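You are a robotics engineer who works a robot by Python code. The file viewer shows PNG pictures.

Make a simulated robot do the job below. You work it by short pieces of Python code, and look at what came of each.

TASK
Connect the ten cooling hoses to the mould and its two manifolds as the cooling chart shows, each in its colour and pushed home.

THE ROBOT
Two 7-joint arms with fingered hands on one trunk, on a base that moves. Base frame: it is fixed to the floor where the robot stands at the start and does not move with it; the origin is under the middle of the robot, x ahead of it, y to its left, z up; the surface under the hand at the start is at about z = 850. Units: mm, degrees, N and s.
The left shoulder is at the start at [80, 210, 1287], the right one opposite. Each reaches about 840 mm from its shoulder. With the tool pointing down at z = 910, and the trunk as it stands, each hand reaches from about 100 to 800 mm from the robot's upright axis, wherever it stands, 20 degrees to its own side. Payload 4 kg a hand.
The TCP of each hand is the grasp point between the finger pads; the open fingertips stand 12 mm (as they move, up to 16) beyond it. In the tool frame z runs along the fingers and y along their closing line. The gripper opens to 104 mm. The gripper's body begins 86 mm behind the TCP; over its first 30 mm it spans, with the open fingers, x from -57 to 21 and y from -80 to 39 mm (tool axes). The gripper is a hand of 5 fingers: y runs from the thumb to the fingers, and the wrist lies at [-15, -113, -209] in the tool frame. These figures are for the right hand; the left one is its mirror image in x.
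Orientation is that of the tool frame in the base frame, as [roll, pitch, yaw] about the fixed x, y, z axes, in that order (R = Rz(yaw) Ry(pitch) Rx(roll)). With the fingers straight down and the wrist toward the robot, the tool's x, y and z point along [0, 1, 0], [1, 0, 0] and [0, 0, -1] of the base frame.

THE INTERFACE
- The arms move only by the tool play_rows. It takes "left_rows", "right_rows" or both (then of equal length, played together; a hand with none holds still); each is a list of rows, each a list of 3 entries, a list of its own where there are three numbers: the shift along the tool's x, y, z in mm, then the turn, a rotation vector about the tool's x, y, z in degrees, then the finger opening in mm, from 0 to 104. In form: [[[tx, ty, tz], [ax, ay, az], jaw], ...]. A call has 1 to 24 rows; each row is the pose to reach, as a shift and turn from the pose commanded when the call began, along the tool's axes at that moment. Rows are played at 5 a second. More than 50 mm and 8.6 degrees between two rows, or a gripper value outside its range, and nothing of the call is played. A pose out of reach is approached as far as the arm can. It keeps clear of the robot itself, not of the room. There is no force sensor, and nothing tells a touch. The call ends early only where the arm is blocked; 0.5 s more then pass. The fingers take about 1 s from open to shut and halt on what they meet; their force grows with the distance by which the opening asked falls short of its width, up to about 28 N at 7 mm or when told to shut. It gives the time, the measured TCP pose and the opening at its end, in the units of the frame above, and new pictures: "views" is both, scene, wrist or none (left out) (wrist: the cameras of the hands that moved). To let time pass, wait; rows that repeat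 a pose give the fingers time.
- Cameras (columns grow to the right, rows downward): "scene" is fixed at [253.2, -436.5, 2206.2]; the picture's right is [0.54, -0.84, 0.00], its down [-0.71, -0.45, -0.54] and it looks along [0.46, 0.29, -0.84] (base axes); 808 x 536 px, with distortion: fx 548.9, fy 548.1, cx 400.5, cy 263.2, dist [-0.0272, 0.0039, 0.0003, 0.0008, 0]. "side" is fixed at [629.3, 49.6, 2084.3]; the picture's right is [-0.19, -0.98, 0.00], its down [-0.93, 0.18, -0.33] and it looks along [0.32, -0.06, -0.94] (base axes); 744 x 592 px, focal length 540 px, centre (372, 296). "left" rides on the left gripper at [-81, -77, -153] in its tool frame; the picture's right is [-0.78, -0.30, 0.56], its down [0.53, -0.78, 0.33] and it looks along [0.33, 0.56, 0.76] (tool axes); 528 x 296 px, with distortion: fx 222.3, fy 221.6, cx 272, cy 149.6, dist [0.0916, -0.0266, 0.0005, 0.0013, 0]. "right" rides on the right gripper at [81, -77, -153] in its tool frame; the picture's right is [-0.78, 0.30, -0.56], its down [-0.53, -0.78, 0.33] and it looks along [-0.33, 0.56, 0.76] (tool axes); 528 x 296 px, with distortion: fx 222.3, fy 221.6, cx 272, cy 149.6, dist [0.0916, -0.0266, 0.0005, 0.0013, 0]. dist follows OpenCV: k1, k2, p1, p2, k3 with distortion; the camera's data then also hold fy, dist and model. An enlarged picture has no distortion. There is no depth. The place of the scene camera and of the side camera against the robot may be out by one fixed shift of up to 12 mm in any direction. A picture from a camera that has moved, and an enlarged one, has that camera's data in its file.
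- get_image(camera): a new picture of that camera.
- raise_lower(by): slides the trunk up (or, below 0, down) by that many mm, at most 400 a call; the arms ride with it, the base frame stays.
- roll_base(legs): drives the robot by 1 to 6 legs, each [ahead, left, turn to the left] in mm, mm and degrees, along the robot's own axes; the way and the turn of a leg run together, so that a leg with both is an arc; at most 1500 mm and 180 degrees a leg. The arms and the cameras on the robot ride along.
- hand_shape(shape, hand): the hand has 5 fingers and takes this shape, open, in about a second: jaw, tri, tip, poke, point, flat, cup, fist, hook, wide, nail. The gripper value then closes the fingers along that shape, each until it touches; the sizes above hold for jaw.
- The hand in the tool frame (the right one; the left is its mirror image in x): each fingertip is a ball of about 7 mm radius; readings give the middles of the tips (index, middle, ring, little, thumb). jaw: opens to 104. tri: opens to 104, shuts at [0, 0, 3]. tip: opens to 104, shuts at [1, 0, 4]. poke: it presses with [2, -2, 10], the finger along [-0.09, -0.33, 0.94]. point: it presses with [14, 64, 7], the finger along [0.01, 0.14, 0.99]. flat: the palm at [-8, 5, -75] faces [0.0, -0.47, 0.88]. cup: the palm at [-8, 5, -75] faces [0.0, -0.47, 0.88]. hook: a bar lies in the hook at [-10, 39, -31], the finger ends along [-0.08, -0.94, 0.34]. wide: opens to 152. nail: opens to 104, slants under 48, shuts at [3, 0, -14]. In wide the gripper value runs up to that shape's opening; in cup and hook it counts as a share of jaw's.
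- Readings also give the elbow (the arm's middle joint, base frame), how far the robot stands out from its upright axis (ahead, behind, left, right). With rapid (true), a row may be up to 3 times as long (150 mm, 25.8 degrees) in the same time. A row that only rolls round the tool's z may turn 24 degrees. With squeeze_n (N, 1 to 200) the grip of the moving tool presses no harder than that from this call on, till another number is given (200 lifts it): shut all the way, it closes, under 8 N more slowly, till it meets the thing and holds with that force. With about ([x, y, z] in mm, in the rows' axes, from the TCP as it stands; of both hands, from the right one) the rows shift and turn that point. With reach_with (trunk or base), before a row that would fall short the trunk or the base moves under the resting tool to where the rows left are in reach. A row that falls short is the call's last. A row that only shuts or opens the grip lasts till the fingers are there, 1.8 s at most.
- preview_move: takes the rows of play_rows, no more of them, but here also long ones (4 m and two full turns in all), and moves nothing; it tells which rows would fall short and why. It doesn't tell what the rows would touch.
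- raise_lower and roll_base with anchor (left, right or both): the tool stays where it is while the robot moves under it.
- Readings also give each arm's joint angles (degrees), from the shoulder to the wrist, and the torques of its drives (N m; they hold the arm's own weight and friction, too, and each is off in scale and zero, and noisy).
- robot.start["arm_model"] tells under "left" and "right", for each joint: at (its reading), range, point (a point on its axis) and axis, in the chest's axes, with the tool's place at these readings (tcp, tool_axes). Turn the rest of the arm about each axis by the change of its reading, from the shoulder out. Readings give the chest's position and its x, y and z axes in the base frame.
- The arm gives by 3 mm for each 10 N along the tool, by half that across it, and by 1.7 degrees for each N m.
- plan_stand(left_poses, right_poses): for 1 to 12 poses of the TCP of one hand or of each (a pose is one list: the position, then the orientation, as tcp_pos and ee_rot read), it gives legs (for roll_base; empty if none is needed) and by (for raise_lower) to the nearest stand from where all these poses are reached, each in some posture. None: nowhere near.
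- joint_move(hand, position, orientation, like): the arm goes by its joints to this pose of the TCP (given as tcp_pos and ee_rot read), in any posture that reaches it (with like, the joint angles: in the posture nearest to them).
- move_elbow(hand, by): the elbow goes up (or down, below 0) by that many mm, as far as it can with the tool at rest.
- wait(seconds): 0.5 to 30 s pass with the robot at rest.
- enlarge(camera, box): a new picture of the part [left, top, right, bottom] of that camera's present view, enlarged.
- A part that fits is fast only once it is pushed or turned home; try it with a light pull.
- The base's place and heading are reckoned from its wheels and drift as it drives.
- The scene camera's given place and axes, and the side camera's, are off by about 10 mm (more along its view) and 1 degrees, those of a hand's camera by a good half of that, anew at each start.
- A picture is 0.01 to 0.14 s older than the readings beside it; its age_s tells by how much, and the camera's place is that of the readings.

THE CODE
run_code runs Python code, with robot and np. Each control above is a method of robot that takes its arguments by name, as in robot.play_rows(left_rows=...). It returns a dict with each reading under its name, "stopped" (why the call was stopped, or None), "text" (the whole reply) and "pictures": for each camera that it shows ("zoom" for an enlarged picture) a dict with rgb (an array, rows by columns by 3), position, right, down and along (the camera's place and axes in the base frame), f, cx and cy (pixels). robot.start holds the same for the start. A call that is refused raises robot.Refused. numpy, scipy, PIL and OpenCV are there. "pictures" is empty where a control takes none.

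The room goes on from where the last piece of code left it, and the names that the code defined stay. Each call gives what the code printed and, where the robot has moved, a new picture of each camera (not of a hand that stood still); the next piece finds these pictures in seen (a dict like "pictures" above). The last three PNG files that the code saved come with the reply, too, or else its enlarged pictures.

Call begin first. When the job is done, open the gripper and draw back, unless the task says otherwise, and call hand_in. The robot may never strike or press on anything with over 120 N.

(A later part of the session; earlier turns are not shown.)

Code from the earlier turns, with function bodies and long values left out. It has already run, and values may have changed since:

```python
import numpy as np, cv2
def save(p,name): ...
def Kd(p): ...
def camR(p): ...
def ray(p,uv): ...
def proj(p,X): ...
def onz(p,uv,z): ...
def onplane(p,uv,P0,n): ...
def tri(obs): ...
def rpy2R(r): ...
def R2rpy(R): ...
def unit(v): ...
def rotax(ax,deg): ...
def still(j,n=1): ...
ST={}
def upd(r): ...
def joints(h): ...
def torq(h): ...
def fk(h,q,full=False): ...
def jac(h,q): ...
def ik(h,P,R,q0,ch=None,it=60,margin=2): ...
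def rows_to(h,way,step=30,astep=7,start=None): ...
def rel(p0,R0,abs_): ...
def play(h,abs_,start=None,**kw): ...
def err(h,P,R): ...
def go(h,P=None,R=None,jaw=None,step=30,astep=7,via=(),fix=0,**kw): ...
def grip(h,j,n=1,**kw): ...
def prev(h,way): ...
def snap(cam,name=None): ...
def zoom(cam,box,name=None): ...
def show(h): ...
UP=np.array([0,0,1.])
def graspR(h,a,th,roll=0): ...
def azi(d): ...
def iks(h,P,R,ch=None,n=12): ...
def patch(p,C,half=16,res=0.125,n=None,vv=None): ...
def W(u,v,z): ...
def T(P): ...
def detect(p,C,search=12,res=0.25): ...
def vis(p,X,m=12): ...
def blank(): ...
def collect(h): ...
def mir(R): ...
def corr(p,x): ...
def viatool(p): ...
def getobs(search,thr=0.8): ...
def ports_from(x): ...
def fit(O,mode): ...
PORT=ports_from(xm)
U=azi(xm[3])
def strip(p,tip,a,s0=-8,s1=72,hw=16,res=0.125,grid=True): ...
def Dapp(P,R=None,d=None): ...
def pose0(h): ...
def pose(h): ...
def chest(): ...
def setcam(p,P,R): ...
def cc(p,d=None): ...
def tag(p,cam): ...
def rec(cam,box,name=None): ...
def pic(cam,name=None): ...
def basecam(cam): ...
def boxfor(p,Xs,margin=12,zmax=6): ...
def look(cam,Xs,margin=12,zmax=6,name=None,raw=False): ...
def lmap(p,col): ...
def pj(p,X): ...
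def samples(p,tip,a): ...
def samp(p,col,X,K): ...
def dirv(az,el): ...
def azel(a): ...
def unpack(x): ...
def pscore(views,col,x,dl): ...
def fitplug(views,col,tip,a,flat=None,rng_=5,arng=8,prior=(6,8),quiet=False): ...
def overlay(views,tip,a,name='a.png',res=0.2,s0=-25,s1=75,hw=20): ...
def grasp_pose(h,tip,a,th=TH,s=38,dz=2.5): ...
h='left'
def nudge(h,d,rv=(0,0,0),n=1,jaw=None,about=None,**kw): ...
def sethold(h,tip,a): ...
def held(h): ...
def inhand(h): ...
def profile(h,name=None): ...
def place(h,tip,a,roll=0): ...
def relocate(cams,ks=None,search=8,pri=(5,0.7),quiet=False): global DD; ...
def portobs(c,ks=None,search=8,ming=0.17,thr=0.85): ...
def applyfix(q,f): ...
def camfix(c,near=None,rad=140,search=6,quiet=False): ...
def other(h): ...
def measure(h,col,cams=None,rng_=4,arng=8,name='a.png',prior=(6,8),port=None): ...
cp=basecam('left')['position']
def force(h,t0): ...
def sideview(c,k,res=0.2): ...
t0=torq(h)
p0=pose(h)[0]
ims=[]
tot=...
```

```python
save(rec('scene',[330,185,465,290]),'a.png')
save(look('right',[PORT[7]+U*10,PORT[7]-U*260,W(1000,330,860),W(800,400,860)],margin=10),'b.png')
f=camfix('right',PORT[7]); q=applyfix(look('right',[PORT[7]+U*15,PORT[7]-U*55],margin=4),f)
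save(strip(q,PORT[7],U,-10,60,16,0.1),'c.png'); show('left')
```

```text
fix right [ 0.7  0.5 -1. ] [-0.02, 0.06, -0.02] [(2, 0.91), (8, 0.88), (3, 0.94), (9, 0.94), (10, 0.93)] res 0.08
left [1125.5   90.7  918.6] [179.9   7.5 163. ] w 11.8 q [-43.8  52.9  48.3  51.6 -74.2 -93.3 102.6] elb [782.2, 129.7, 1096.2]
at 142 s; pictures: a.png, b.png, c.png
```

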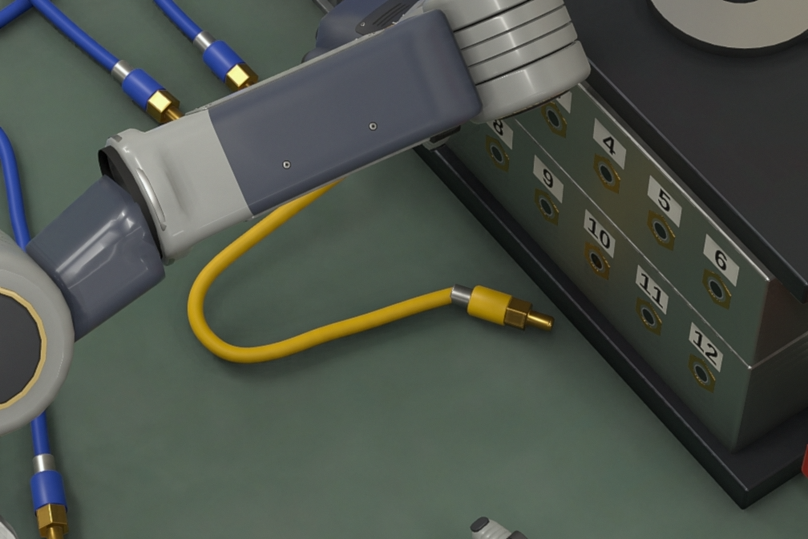

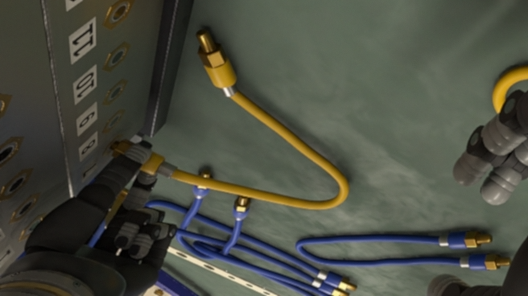

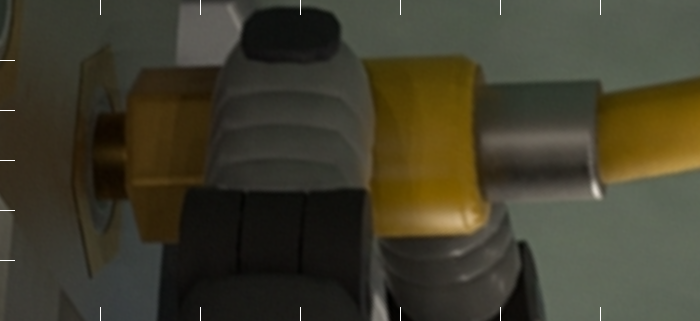

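```python
def sideview(c,k,res=0.15,s1=60):
    f=camfix(c,PORT[k],quiet=True); q=applyfix(look(c,[PORT[k]+U*15,PORT[k]-U*s1],margin=6),f); return strip(q,PORT[k],U,-10,s1,13,res,grid=True)
ims=[]
for d in(-6,-3,-3,-2):
    nudge(h,U*d); tot+=d; print(tot,T(pose(h)[0]-p0),force(h,t0),ST[h+'_gripper_width'],[ST[h+'_fingertips'][i] for i in(0,1,4)]); ims.append(sideview('right',7))
save(np.vstack(ims),'a.png')
```

```text
20 [18.2 -0.2 -1.9] [8.2 0.6 2.5] 11.7 [[-8.9, 11.7, 3.1], [9.2, 12.6, 3.3], [-0.4, -15.5, 3.1]]
17 [17.5 -0.8 -2. ] [2.1 0.4 1.6] 11.7 [[-8.9, 11.7, 3.1], [9.2, 12.6, 3.3], [-0.9, -15.3, 3.3]]
14 [15.  -0.4 -2.5] [-3.5  1.4  2.2] 11.6 [[-8.9, 11.7, 3.1], [9.3, 12.1, 3.1], [-2.1, -15.4, 3.8]]
12 [14.4 -1.4 -0.9] [-6.4  1.3  2.2] 11.6 [[-8.9, 11.7, 3.1], [9.3, 12.1, 3.1], [-2.9, -15.0, 3.0]]
at 144 s; pictures: scene, left, side, a.png
```

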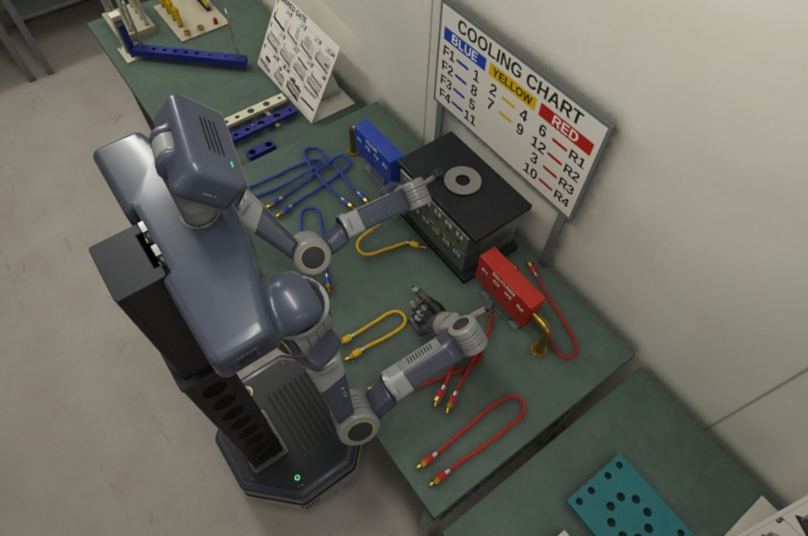

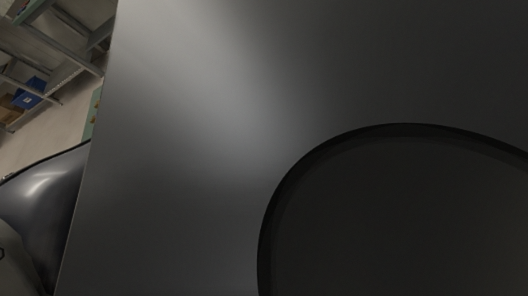

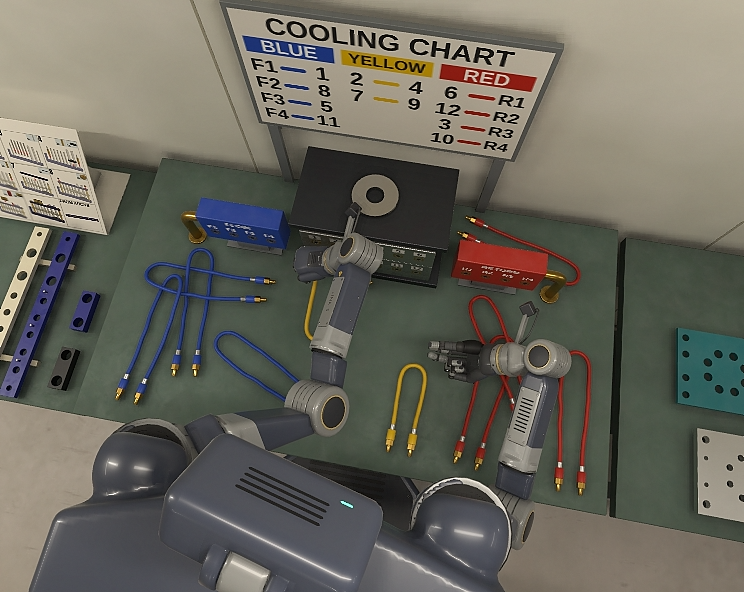

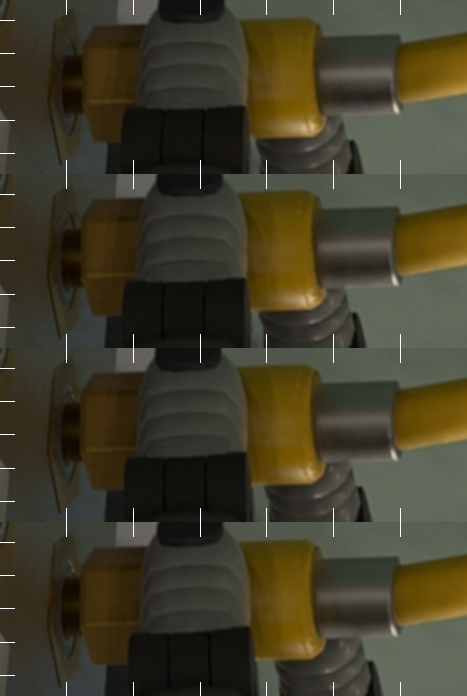

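```python
ims=[]
for d in(-2,-2,-2):
    nudge(h,U*d); tot+=d; print(tot,T(pose(h)[0]-p0),force(h,t0),ST[h+'_gripper_width'],[ST[h+'_fingertips'][i] for i in(0,1,4)]); ims.append(sideview('right',7))
save(np.vstack(ims),'a.png')
```

```text
10 [12.9 -1.3 -0.5] [-8.5  2.2  1.9] 10.9 [[-8.9, 11.7, 3.1], [9.3, 12.1, 3.1], [-4.4, -15.0, 5.1]]
8 [ 9.7 -1.5 -0.6] [-5.8  2.   2. ] 10.9 [[-8.9, 11.7, 3.1], [8.3, 12.8, 3.0], [-2.9, -15.1, 3.8]]
6 [ 7.  -0.2 -1. ] [ 1.1 -0.1  2.5] 12.2 [[-8.9, 11.7, 3.1], [8.3, 12.8, 3.0], [-0.4, -16.0, 3.8]]
at 147 s; pictures: scene, left, side, a.png
```

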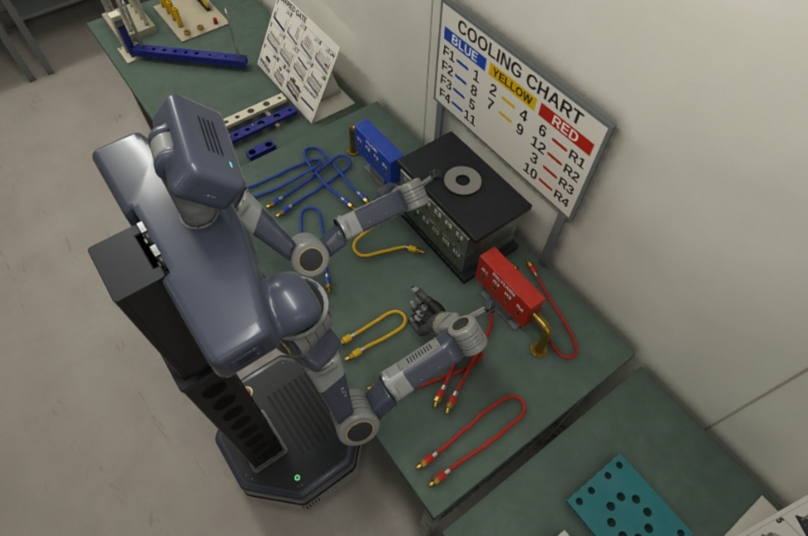

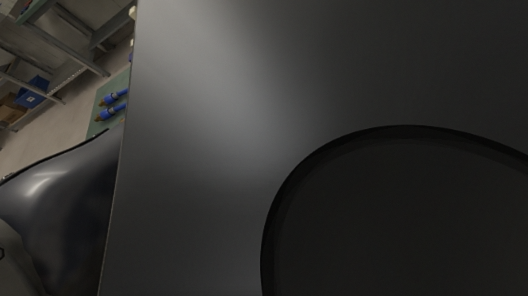

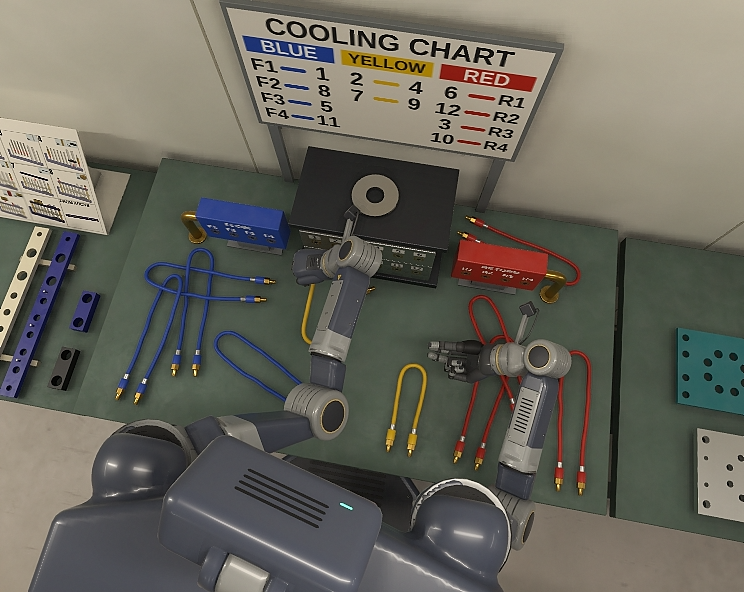

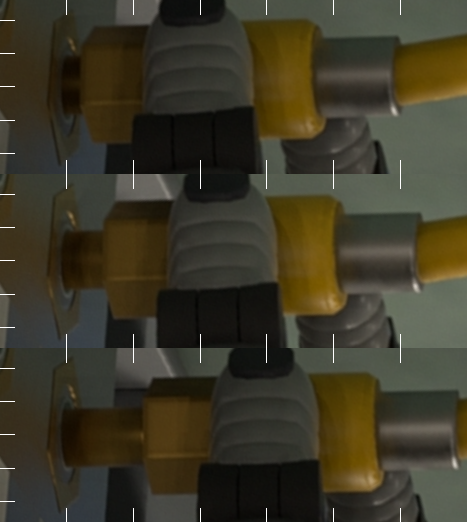

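```python
ims=[]
nudge(h,U*15,n=5); tot+=15; print(tot,T(pose(h)[0]-p0),force(h,t0)); ims.append(sideview('right',7))
nudge(h,-U*3); print(T(pose(h)[0]-p0),force(h,t0))
grip(h,24,2); print(ST[h+'_gripper_width'],ST[h+'_fingertips']); ims.append(sideview('right',7))
tipw=PORT[7]+U*11.5-W(1.9,-1.2,0.5)
R=graspR(h,U,9); P=tipw-U*39-R[:,2]*3.0
print('move',T(P-pose(h)[0])); go(h,P,R,step=5); ims.append(sideview('right',7))
t0=torq(h); p0=pose(h)[0]
grip(h,0,3,squeeze_n=200); print(ST[h+'_gripper_width'],ST[h+'_fingertips'],force(h,t0)); ims.append(sideview('right',7))
save(np.vstack(ims),'a.png')
```

```text
21 [18.3  1.3 -0.3] [10.5 -2.4  2.9]
[18.6  1.  -1.6] [ 6.6 -0.8  1.9]
23.0 [[-8.9, 19.1, 4.1], [9.0, 19.1, 3.9], [25.2, -6.8, -55.0], [36.1, -8.6, -61.9], [0.8, -20.1, 3.5]]
move [-7.2  0.6 -1.7]
10.7 [[-8.2, 11.9, 3.3], [11.4, 12.6, 3.3], [25.5, -6.8, -62.8], [36.9, -7.9, -69.0], [-0.6, -13.4, 3.3]] [-0.2  2.  -0.1]
at 155 s; pictures: scene, left, side, a.png
```

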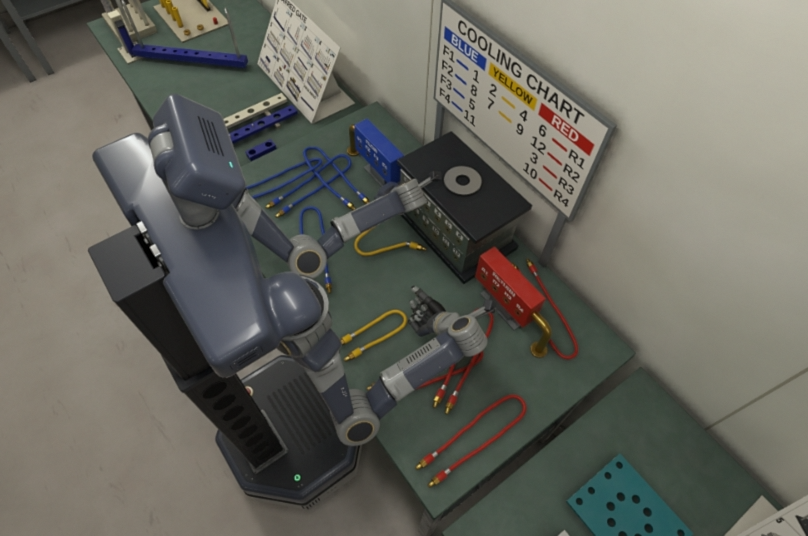

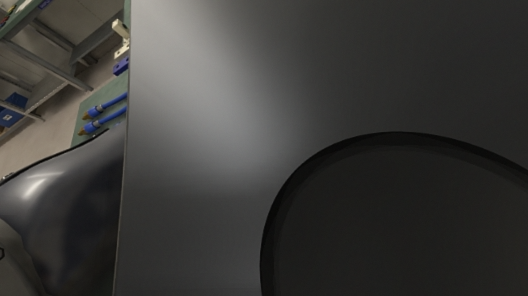

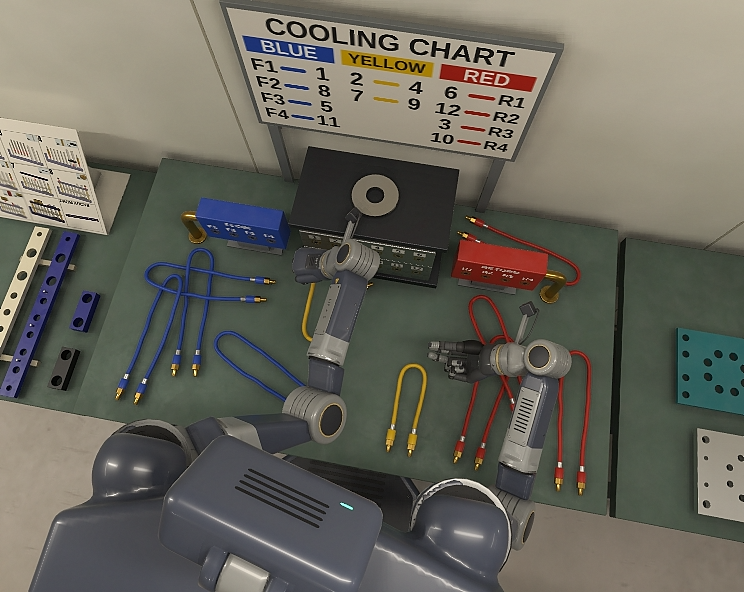

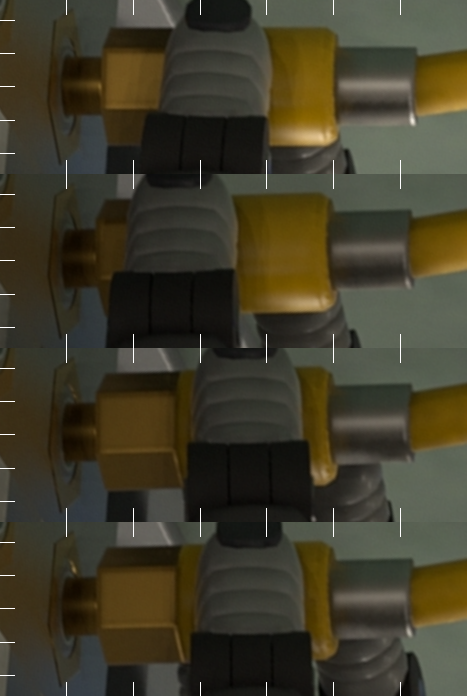

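```python
ims=[]; tot=0
for d in(5,3,3,3,3):
    nudge(h,U*d); tot+=d; F=force(h,t0); print(tot,T(pose(h)[0]-p0),F,ST[h+'_gripper_width'],[ST[h+'_fingertips'][i] for i in(0,1,4)]); ims.append(sideview('right',7))
    if F[0]>33: break
save(np.vstack(ims),'a.png')
```

```text
5 [ 2.7 -0.6 -2.1] [6.5 0.  1.8] 10.5 [[-9.0, 11.7, 3.3], [8.9, 11.8, 3.6], [1.3, -14.0, 3.0]]
8 [ 3.1  1.7 -2.2] [15.3 -1.5  0.3] 9.3 [[-9.3, 11.2, 3.9], [6.3, 11.4, 3.3], [1.3, -14.0, 3.0]]
11 [ 3.8  0.9 -0.6] [19.1 -2.1  1.3] 9.3 [[-9.3, 11.2, 3.9], [5.8, 11.7, 3.6], [3.5, -13.6, 3.4]]
14 [ 6.8  0.9 -2.2] [16.6 -2.9  0.6] 10.3 [[-9.3, 11.2, 3.9], [10.7, 12.6, 4.5], [7.4, -14.1, 1.7]]
17 [ 9.4  1.5 -1.3] [20.9 -2.5  0.5] 10.4 [[-8.9, 10.8, 2.6], [10.7, 12.6, 4.5], [8.0, -13.6, 1.9]]
at 158 s; pictures: scene, left, side, a.png
```

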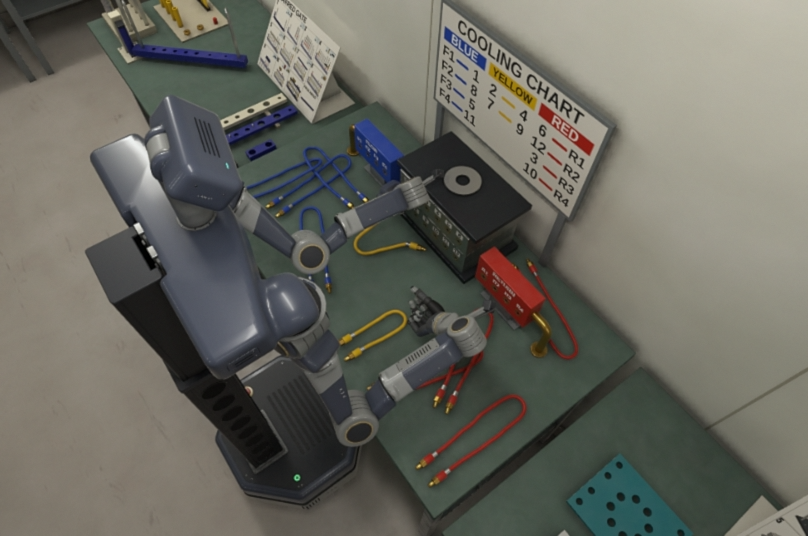

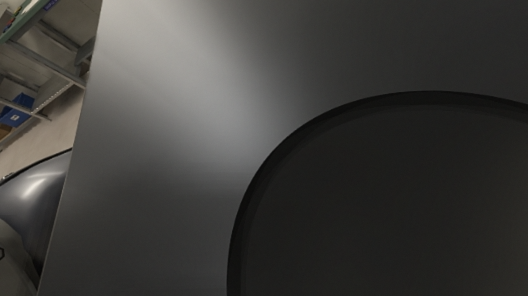

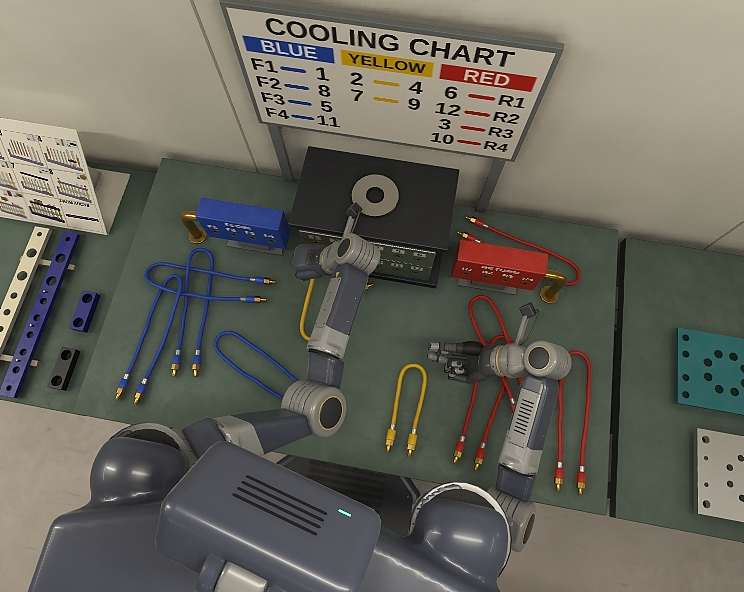

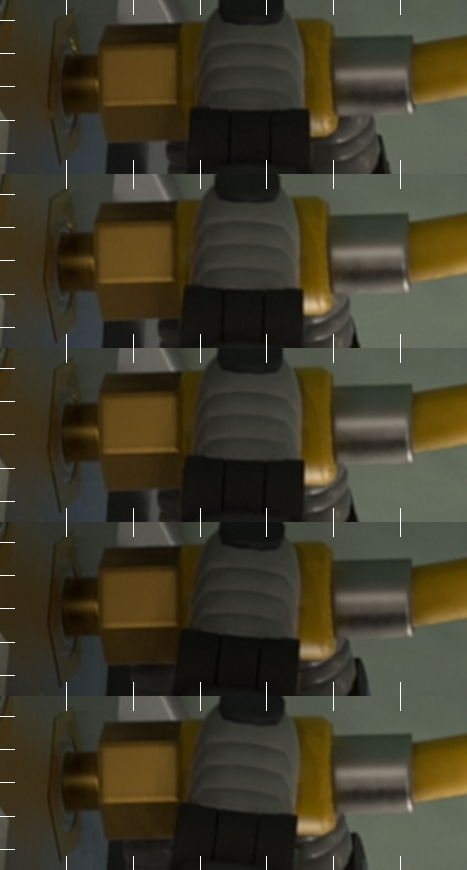

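```python
def depth(c,k,col,res=0.15,s1=66,f='auto'):
    if isinstance(f,str): f=camfix(c,PORT[k],quiet=True) if c in('left','right') else None
    q=applyfix(look(c,[PORT[k]+U*15,PORT[k]-U*s1],margin=6),f); im=strip(q,PORT[k],U,-10,s1,13,res,grid=False)
    L=lmap({'rgb':im},col); n=L.shape[0]; ss=np.arange(-10,s1,res)[:L.shape[1]]
    pr=L[int(n/2-3/res):int(n/2+3/res)].mean(0); w=int(1.5/res)
    e=np.convolve(pr,np.r_[np.ones(w),-np.ones(w)]/w,'same'); e[(ss<42)|(ss>s1-3)]=0; i=e.argmax()
    col_=L[:,min(len(ss)-1,i+int(2/res)):i+int(4/res)].mean(1); off=((col_*np.arange(n)).sum()/max(col_.sum(),1e-6)-n/2)*res
    im=strip(q,PORT[k],U,-10,s1,13,res,grid=True); cv2.line(im,(i,0),(i,30),(0,255,255),1)
    nn=unit(np.cross(U,PORT[k]-U*30-q['position']))
    return 61.5-ss[i],off*np.sign(nn[2]),im
ims=[]
d,o,im=depth('right',7,'yellow'); print(round(d,1),round(o,1))
for dv,dz in[(0,1.5),(0,1.5),(1.5,0),(-3,0),(-1.5,0)]:
    nudge(h,W(0,dv,dz)); d,o,im=depth('right',7,'yellow'); ims.append(im)
    print(dv,dz,'depth',round(d,1),'off',round(o,1),T(pose(h)[0]-p0),force(h,t0),[ST[h+'_fingertips'][i] for i in(0,1,4)])
    if d>14.3: break
save(np.vstack(ims),'a.png')
```

```text
9.7 -1.7
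0 1.5 depth 9.8 off -1.2 [ 9.7  1.7 -0.9] [20.3 -2.9  2.4] [[-8.3, 11.2, 3.7], [11.6, 12.7, 3.7], [8.0, -13.6, 1.9]]
0 1.5 depth 10.0 off -0.4 [10.3  2.  -1.2] [19.8 -2.5  4.8] [[-8.3, 11.2, 3.7], [11.6, 12.7, 3.7], [8.0, -13.6, 1.9]]
1.5 0 depth 10.0 off -0.0 [10.5  2.3 -1. ] [20.5 -0.1  4.4] [[-8.7, 11.2, 3.6], [11.6, 12.7, 3.7], [8.0, -13.6, 1.9]]
-3 0 depth 10.0 off -0.0 [10.4  1.9 -1.1] [18.  -4.   4.5] [[-8.7, 11.1, 3.6], [11.6, 12.7, 3.7], [8.0, -13.6, 1.9]]
-1.5 0 depth 10.1 off -0.1 [10.6  1.5 -1. ] [20.1 -5.5  2.4] [[-8.7, 11.1, 3.6], [11.6, 12.7, 3.7], [8.0, -13.6, 1.9]]
at 161 s; pictures: scene, side, a.png
```

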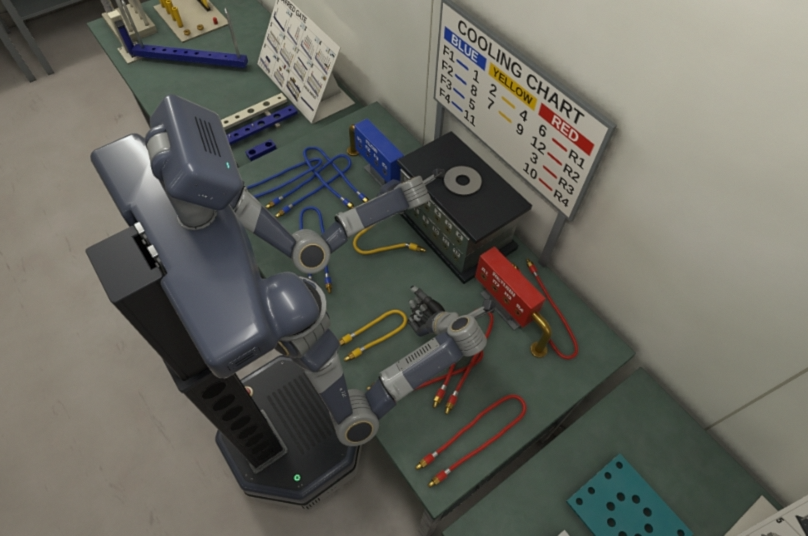

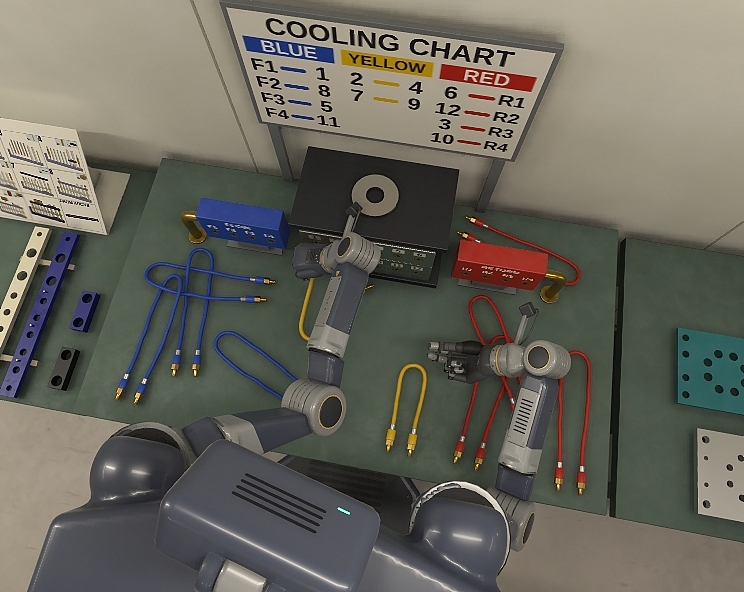

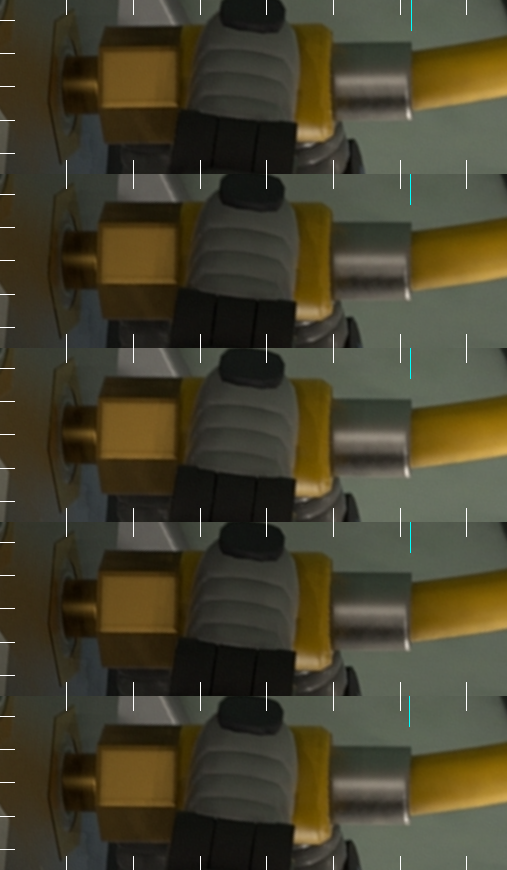

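```python
ims=[]
for dv,dz in[(-2,0),(-2,0),(0,-1.5),(6,0),(3,0),(2,0)]:
    nudge(h,W(0,dv,dz)); d,o,im=depth('right',7,'yellow'); ims.append(im)
    print(dv,dz,'depth',round(d,1),'off',round(o,1),T(pose(h)[0]-p0),force(h,t0),[ST[h+'_fingertips'][i] for i in(0,1,4)],ST[h+'_ee_rot'])
    if d>14.3: break
save(np.vstack(ims[-4:]),'a.png')
```

```text
-2 0 depth 10.9 off 0.1 [ 9.8 -0.4  0. ] [18.2 -8.6  4.9] [[-9.0, 12.3, 3.6], [11.6, 12.7, 3.7], [8.5, -13.1, 3.3]] [179.9, 8.1, 159.3]
-2 0 depth 11.9 off -1.1 [ 9.9 -0.7 -0.1] [17.  -9.6  3.5] [[-9.6, 13.3, 4.4], [11.6, 12.7, 3.7], [6.8, -12.7, 1.4]] [179.9, 8.2, 159.4]
0 -1.5 depth 11.9 off -1.4 [11.3 -2.6  0.5] [15.7 -8.4 -0. ] [[-8.1, 12.4, 3.6], [11.4, 12.9, 4.2], [8.0, -13.0, 0.6]] [179.9, 8.4, 159.3]
6 0 depth 11.6 off -0.9 [11.4 -0.6 -0.3] [14.9 -1.3  0.3] [[-8.0, 11.6, 4.2], [11.4, 12.9, 4.2], [9.1, -12.9, 0.8]] [-180.0, 8.4, 159.0]
3 0 depth 11.5 off -0.6 [11.6  0.3 -0.6] [14.7  2.7  0.4] [[-9.1, 11.1, 2.8], [12.2, 12.6, 3.1], [8.6, -13.7, 2.0]] [-179.8, 8.4, 159.2]
2 0 depth 11.6 off -0.6 [11.8  0.8 -0.6] [14.8  4.1  1. ] [[-8.9, 10.3, 2.9], [12.2, 12.6, 3.1], [10.2, -14.4, 3.0]] [-179.7, 8.4, 159.2]
at 166 s; pictures: scene, side, a.png
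```

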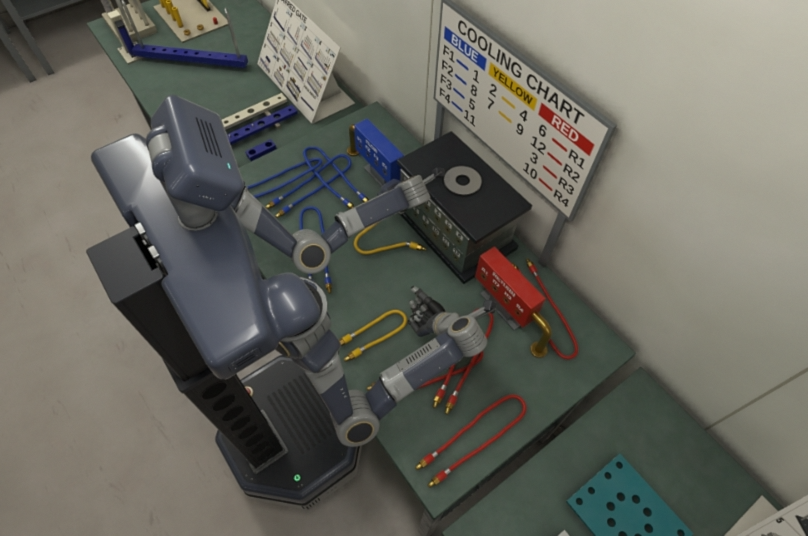

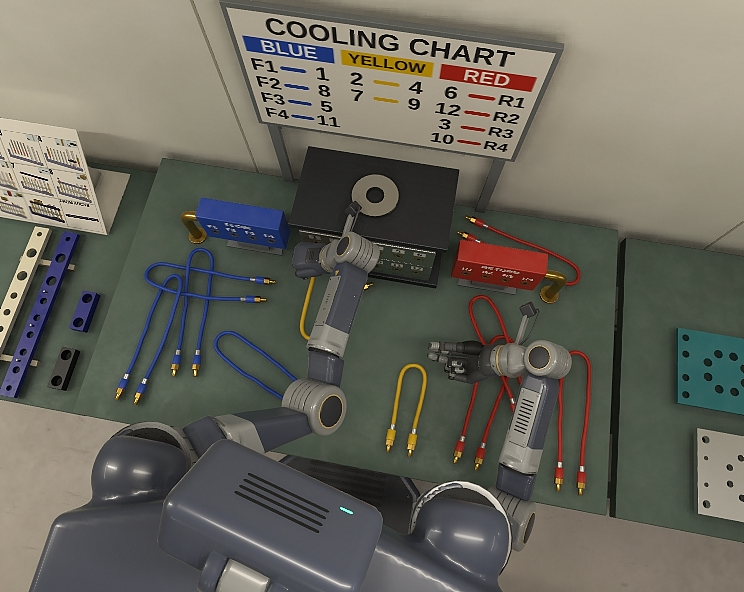

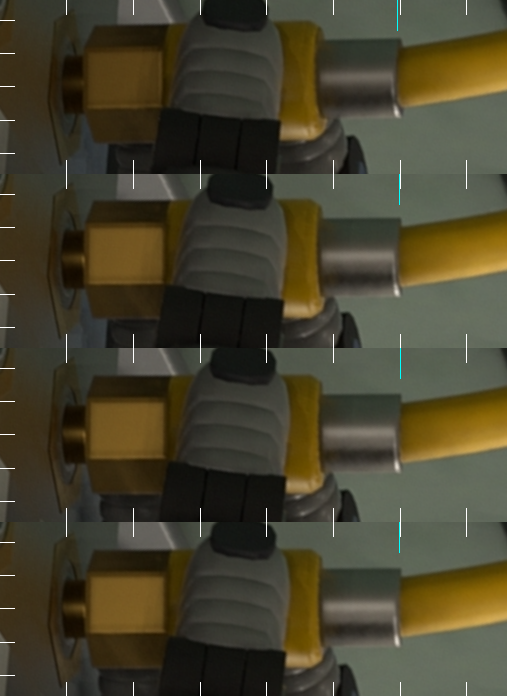

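```python
nudge(h,W(-7,-4,0),n=2); grip(h,26,2); d,o,im=depth('right',7,'yellow'); print('released',d,o); ims=[im]
nudge(h,W(-40,0,45),n=3)
upd(robot.hand_shape(shape='tip',hand=h)); grip(h,26,2); print(ST[h+'_fingertips'])
OFF=W(1.9,-1.2,0.5)
R=graspR(h,U,20); P=PORT[7]+U*(d-59)-OFF-R[:,2]*3.0+UP*(-1.5)
go(h,P+UP*25,R); go(h,P,R,step=8); d,o,im=depth('right',7,'yellow'); ims.append(im)
t0=torq(h); p0=pose(h)[0]
grip(h,0,3,squeeze_n=14); print(ST[h+'_gripper_width'],ST[h+'_fingertips'],force(h,t0)); d,o,im=depth('right',7,'yellow'); ims.append(im)
save(np.vstack(ims),'a.png'); save(look(h,[PORT[7],PORT[7]-U*70],margin=12),'b.png')
```

```text
released 11.799999999999855 -1.335469110204268
[[-0.4, 20.8, 4.1], [9.7, -4.1, -46.0], [24.8, -7.4, -55.5], [35.8, -8.3, -61.6], [-0.1, -20.6, 2.6]]
1.2 [[-0.8, 8.5, 5.5], [9.0, -3.3, -54.1], [24.7, -7.4, -63.0], [35.1, -6.4, -68.2], [0.1, -11.6, 2.9]] [ 1.1 -0.2  1. ]
at 176 s; pictures: scene, left, side, a.png, b.png
```

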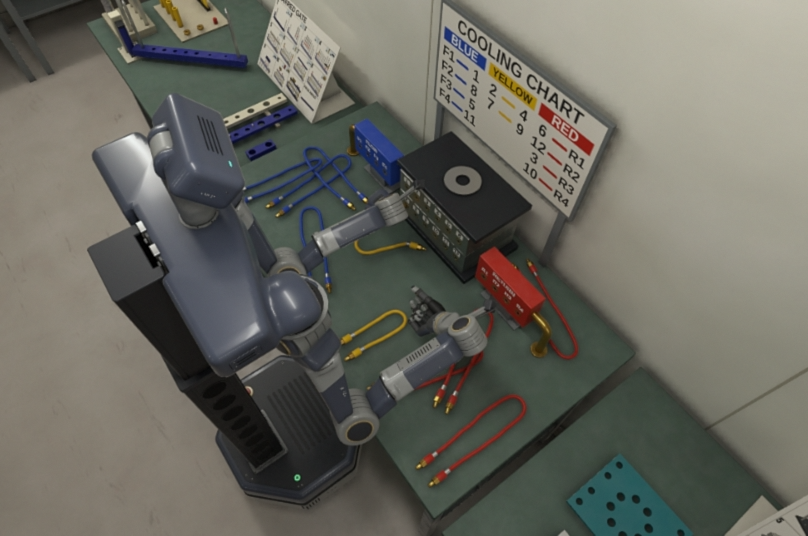

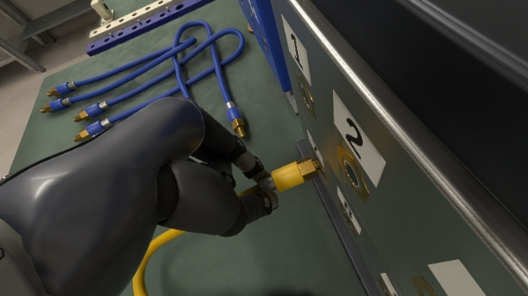

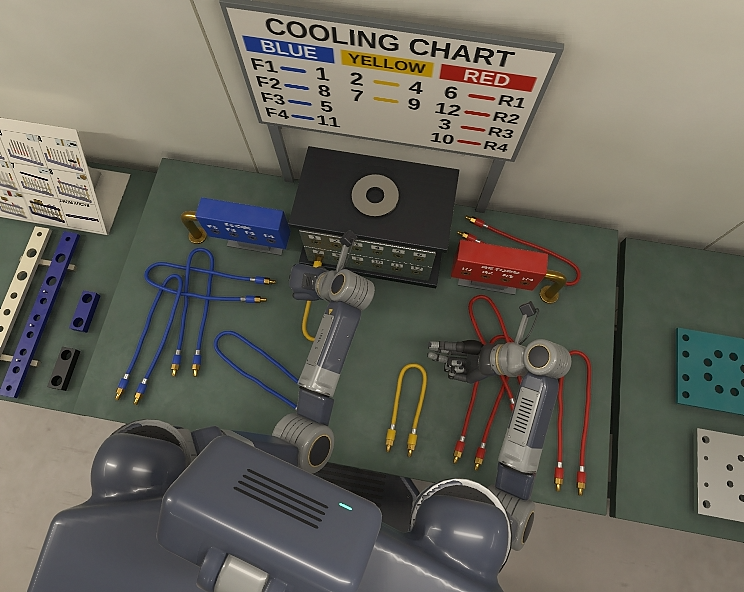

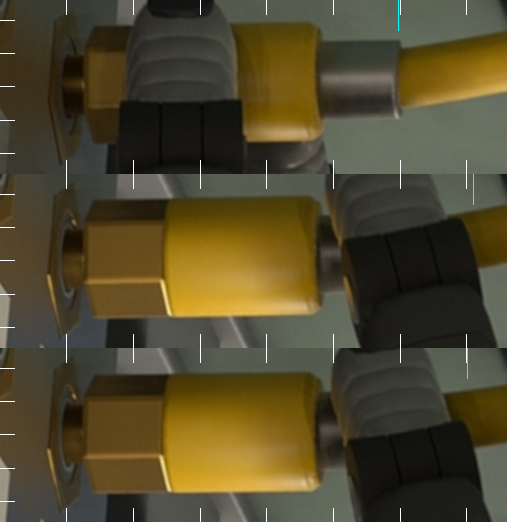

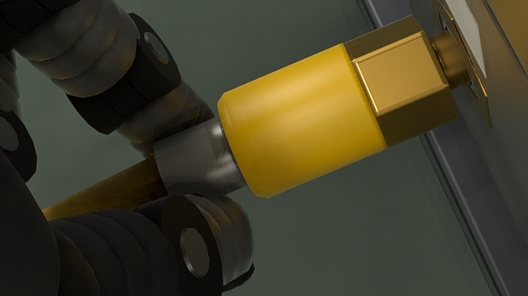

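```python
def depth(c,k,col,res=0.15,s1=66,f='auto'):
    if isinstance(f,str): f=camfix(c,PORT[k],quiet=True) if c in('left','right') else None
    q=applyfix(look(c,[PORT[k]+U*15,PORT[k]-U*s1],margin=6),f); im=strip(q,PORT[k],U,-10,s1,13,res,grid=False)
    L=lmap({'rgb':im},col); n=L.shape[0]; ss=np.arange(-10,s1,res)[:L.shape[1]]
    pr=L[int(n/2-3/res):int(n/2+3/res)].mean(0); w=int(1.2/res)
    e=-np.convolve(pr,np.r_[np.ones(w),-np.ones(w)]/w,'same'); e[(ss<31)|(ss>52)]=0; i=e.argmax()
    im=strip(q,PORT[k],U,-10,s1,13,res,grid=True); cv2.line(im,(i,0),(i,30),(0,255,255),1)
    return 49.5-ss[i],im
ims=[]; tot=0
for dd in(4,3,3,3,3,3):
    nudge(h,U*dd); tot+=dd; F=force(h,t0); d,im=depth('right',7,'yellow'); ims.append(im)
    print(tot,'depth %.1f'%d,T(pose(h)[0]-p0),F,ST[h+'_gripper_width'],[ST[h+'_fingertips'][i] for i in(0,4)])
    if F[0]>33: break
save(np.vstack(ims[-4:]),'a.png'); save(look(h,[PORT[7],PORT[7]-U*70],margin=12),'b.png')
```

```text
4 depth 11.6 [ 0.9 -0.9 -0.7] [ 8.1 -0.3  2.3] 1.2 [[-0.8, 8.5, 5.5], [0.1, -11.6, 2.9]]
7 depth 11.6 [ 4.2 -0.5 -1.2] [13.5 -0.2  3.2] 0.8 [[-0.8, 8.5, 5.5], [2.0, -11.4, 2.4]]
10 depth 11.8 [ 5.1  0.2 -1.2] [13.1 -1.3  3.5] 1.0 [[-0.8, 8.5, 5.5], [3.5, -10.7, 3.1]]
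13 depth 9.5 [ 7.2  0.3 -1.3] [15.9 -1.9  5.5] 0.6 [[-0.8, 8.5, 5.5], [5.2, -9.1, 2.1]]
16 depth 10.7 [ 8.3  1.1 -1.5] [20.3 -1.8  5.2] 0.5 [[-1.6, 6.8, 4.2], [5.2, -9.1, 2.1]]
19 depth 12.5 [10.4  0.9 -2. ] [22.4 -2.   6. ] 0.5 [[-1.6, 6.8, 4.2], [5.1, -7.8, 1.8]]
at 180 s; pictures: scene, left, side, a.png, b.png
```

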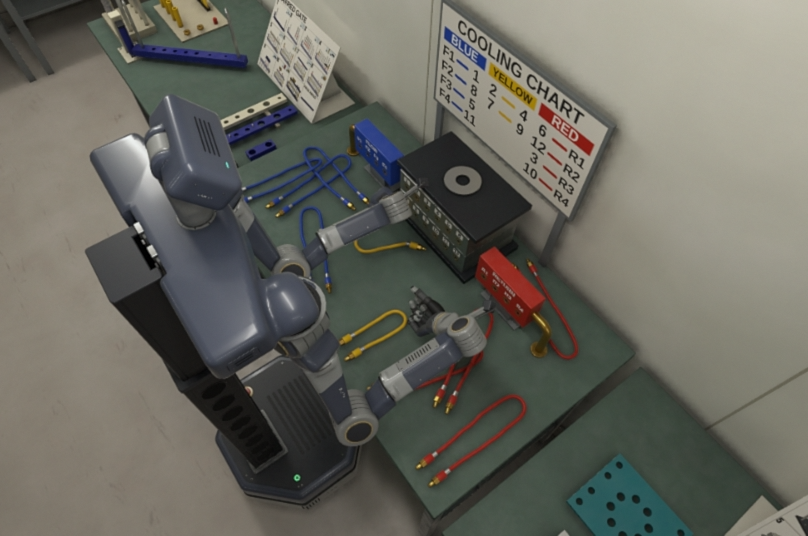

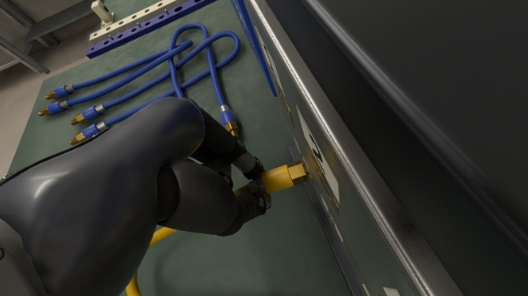

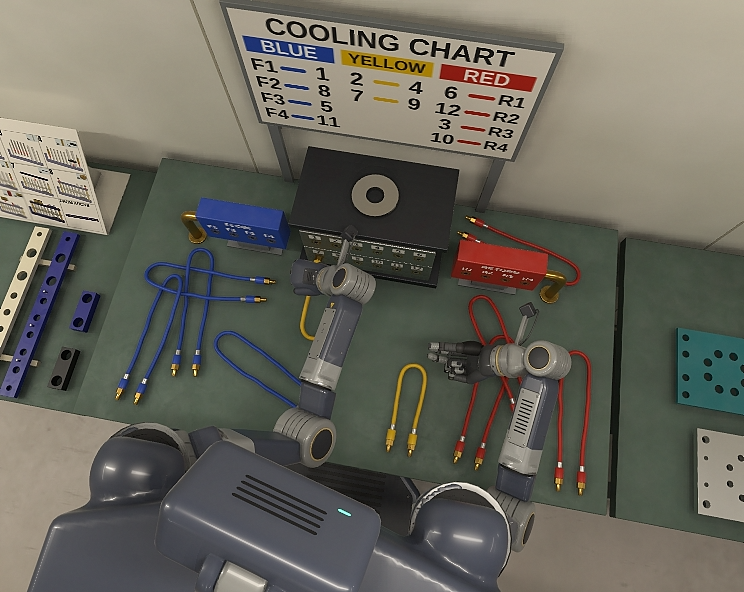

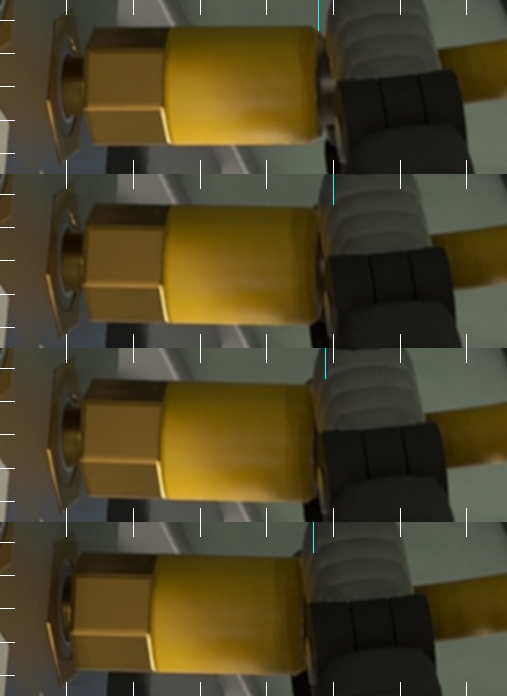

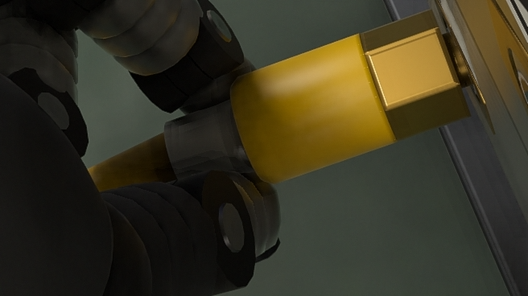

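```python
ims=[]
for dd in(2,2,2):
    nudge(h,U*dd); tot+=dd; F=force(h,t0); d,im=depth('right',7,'yellow'); ims.append(im)
    print(tot,'depth %.1f'%d,T(pose(h)[0]-p0),F,ST[h+'_gripper_width'],[ST[h+'_fingertips'][i] for i in(0,4)])
    if F[0]>33: break
save(np.vstack(ims[-4:]),'a.png'); save(look(h,[PORT[7],PORT[7]-U*70],margin=12),'b.png')
```

```text
21 depth 14.0 [11.6  0.2 -2.5] [23.9 -1.9  5.8] 0.5 [[-1.6, 6.8, 4.2], [5.1, -7.8, 1.8]]
23 depth 14.6 [11.9  0.3 -2.3] [27.6 -1.4  8.2] 0.5 [[-1.6, 6.8, 4.2], [5.1, -7.8, 1.8]]
25 depth 16.1 [14.7  0.2 -3.2] [28.5 -2.2 10.3] 0.5 [[-1.8, 8.0, 4.2], [5.1, -7.8, 1.8]]
at 182 s; pictures: scene, left, side, a.png, b.png
```

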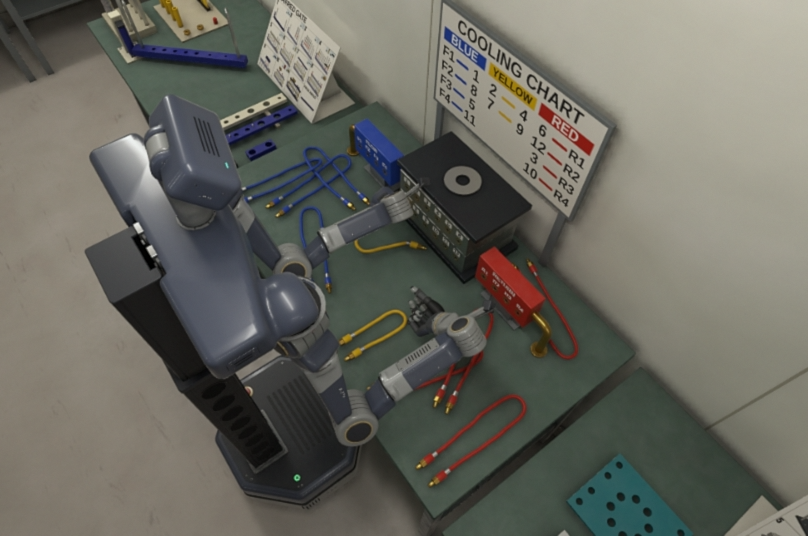

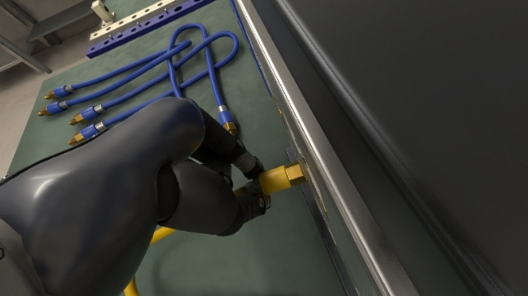

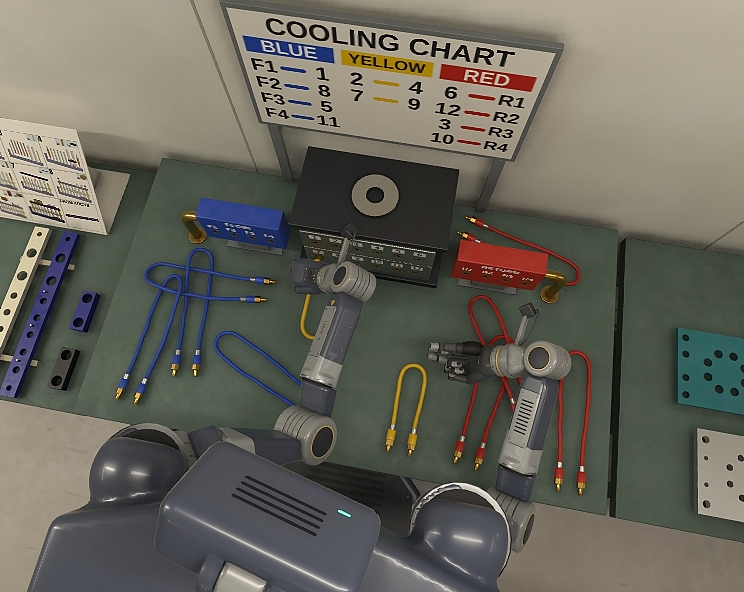

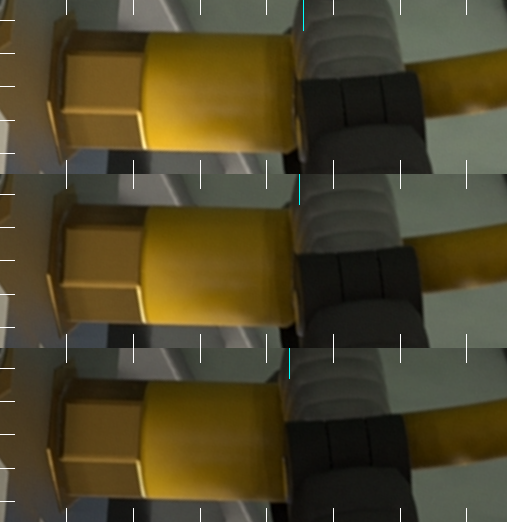

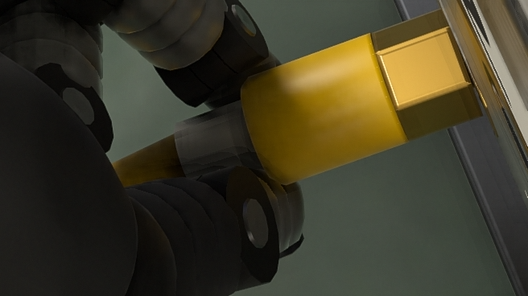

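```python
nudge(h,W(-17,0,0),n=3); grip(h,26,2); d,im=depth('right',7,'yellow'); ims=[im]; print('released',d)
P=PORT[7]+U*(15.3-40)-OFF-R[:,2]*3.0
go(h,P,R,step=6); t0=torq(h); p0=pose(h)[0]
grip(h,0,3,squeeze_n=22); print(ST[h+'_gripper_width'],force(h,t0))
for dd in(-4,-3,-3):
    nudge(h,U*dd); F=force(h,t0); d,im=depth('right',7,'yellow'); ims.append(im)
    print('depth %.1f'%d,T(pose(h)[0]-p0),F,ST[h+'_gripper_width'],[ST[h+'_fingertips'][i] for i in(0,4)])
    if F[0]<-13: break
save(np.vstack(ims[-4:]),'a.png')
```

```text
SHORT [1109.1   96.   913.2] [1098.1  102.4  910.1] clock: 183.4
left_tcp_pos: [1109.1, 96.0, 913.2]
left_ee_rot: [-179.9, 19.6, 158.6]
left_gripper_width: 0.2
left_shape: tip
left_fingertips: [[-1.4, 6.2, 4.7], [8.8, -2.5, -57.8], [25.7, -5.6, -65.9], [36.7, -5.4, -70.8], [1.0, -8.1, 2.8]]
left_joint angles: [-56.8, 40.0, 51.2, 71.2, -69.8, -85.6, 1
released 16.599999999999895
13.1 [-0.3 -0.1  0.3]
depth 15.5 [-0.7 -0.8 -0.7] [-7.3 -1.   0.9] 13.0 [[-0.5, 12.2, 3.3], [-0.8, -14.0, 3.1]]
depth 15.4 [-2.9 -2.1  0.2] [-12.3   1.   -0.1] 13.0 [[-0.5, 12.2, 3.3], [-1.6, -14.1, 3.0]]
depth 14.9 [-4.2 -0.6  0.2] [-15.9   1.2   0.3] 13.0 [[-0.5, 12.2, 3.3], [-2.6, -14.1, 2.6]]
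at 191 s; pictures: scene, right, left, side, a.png
```

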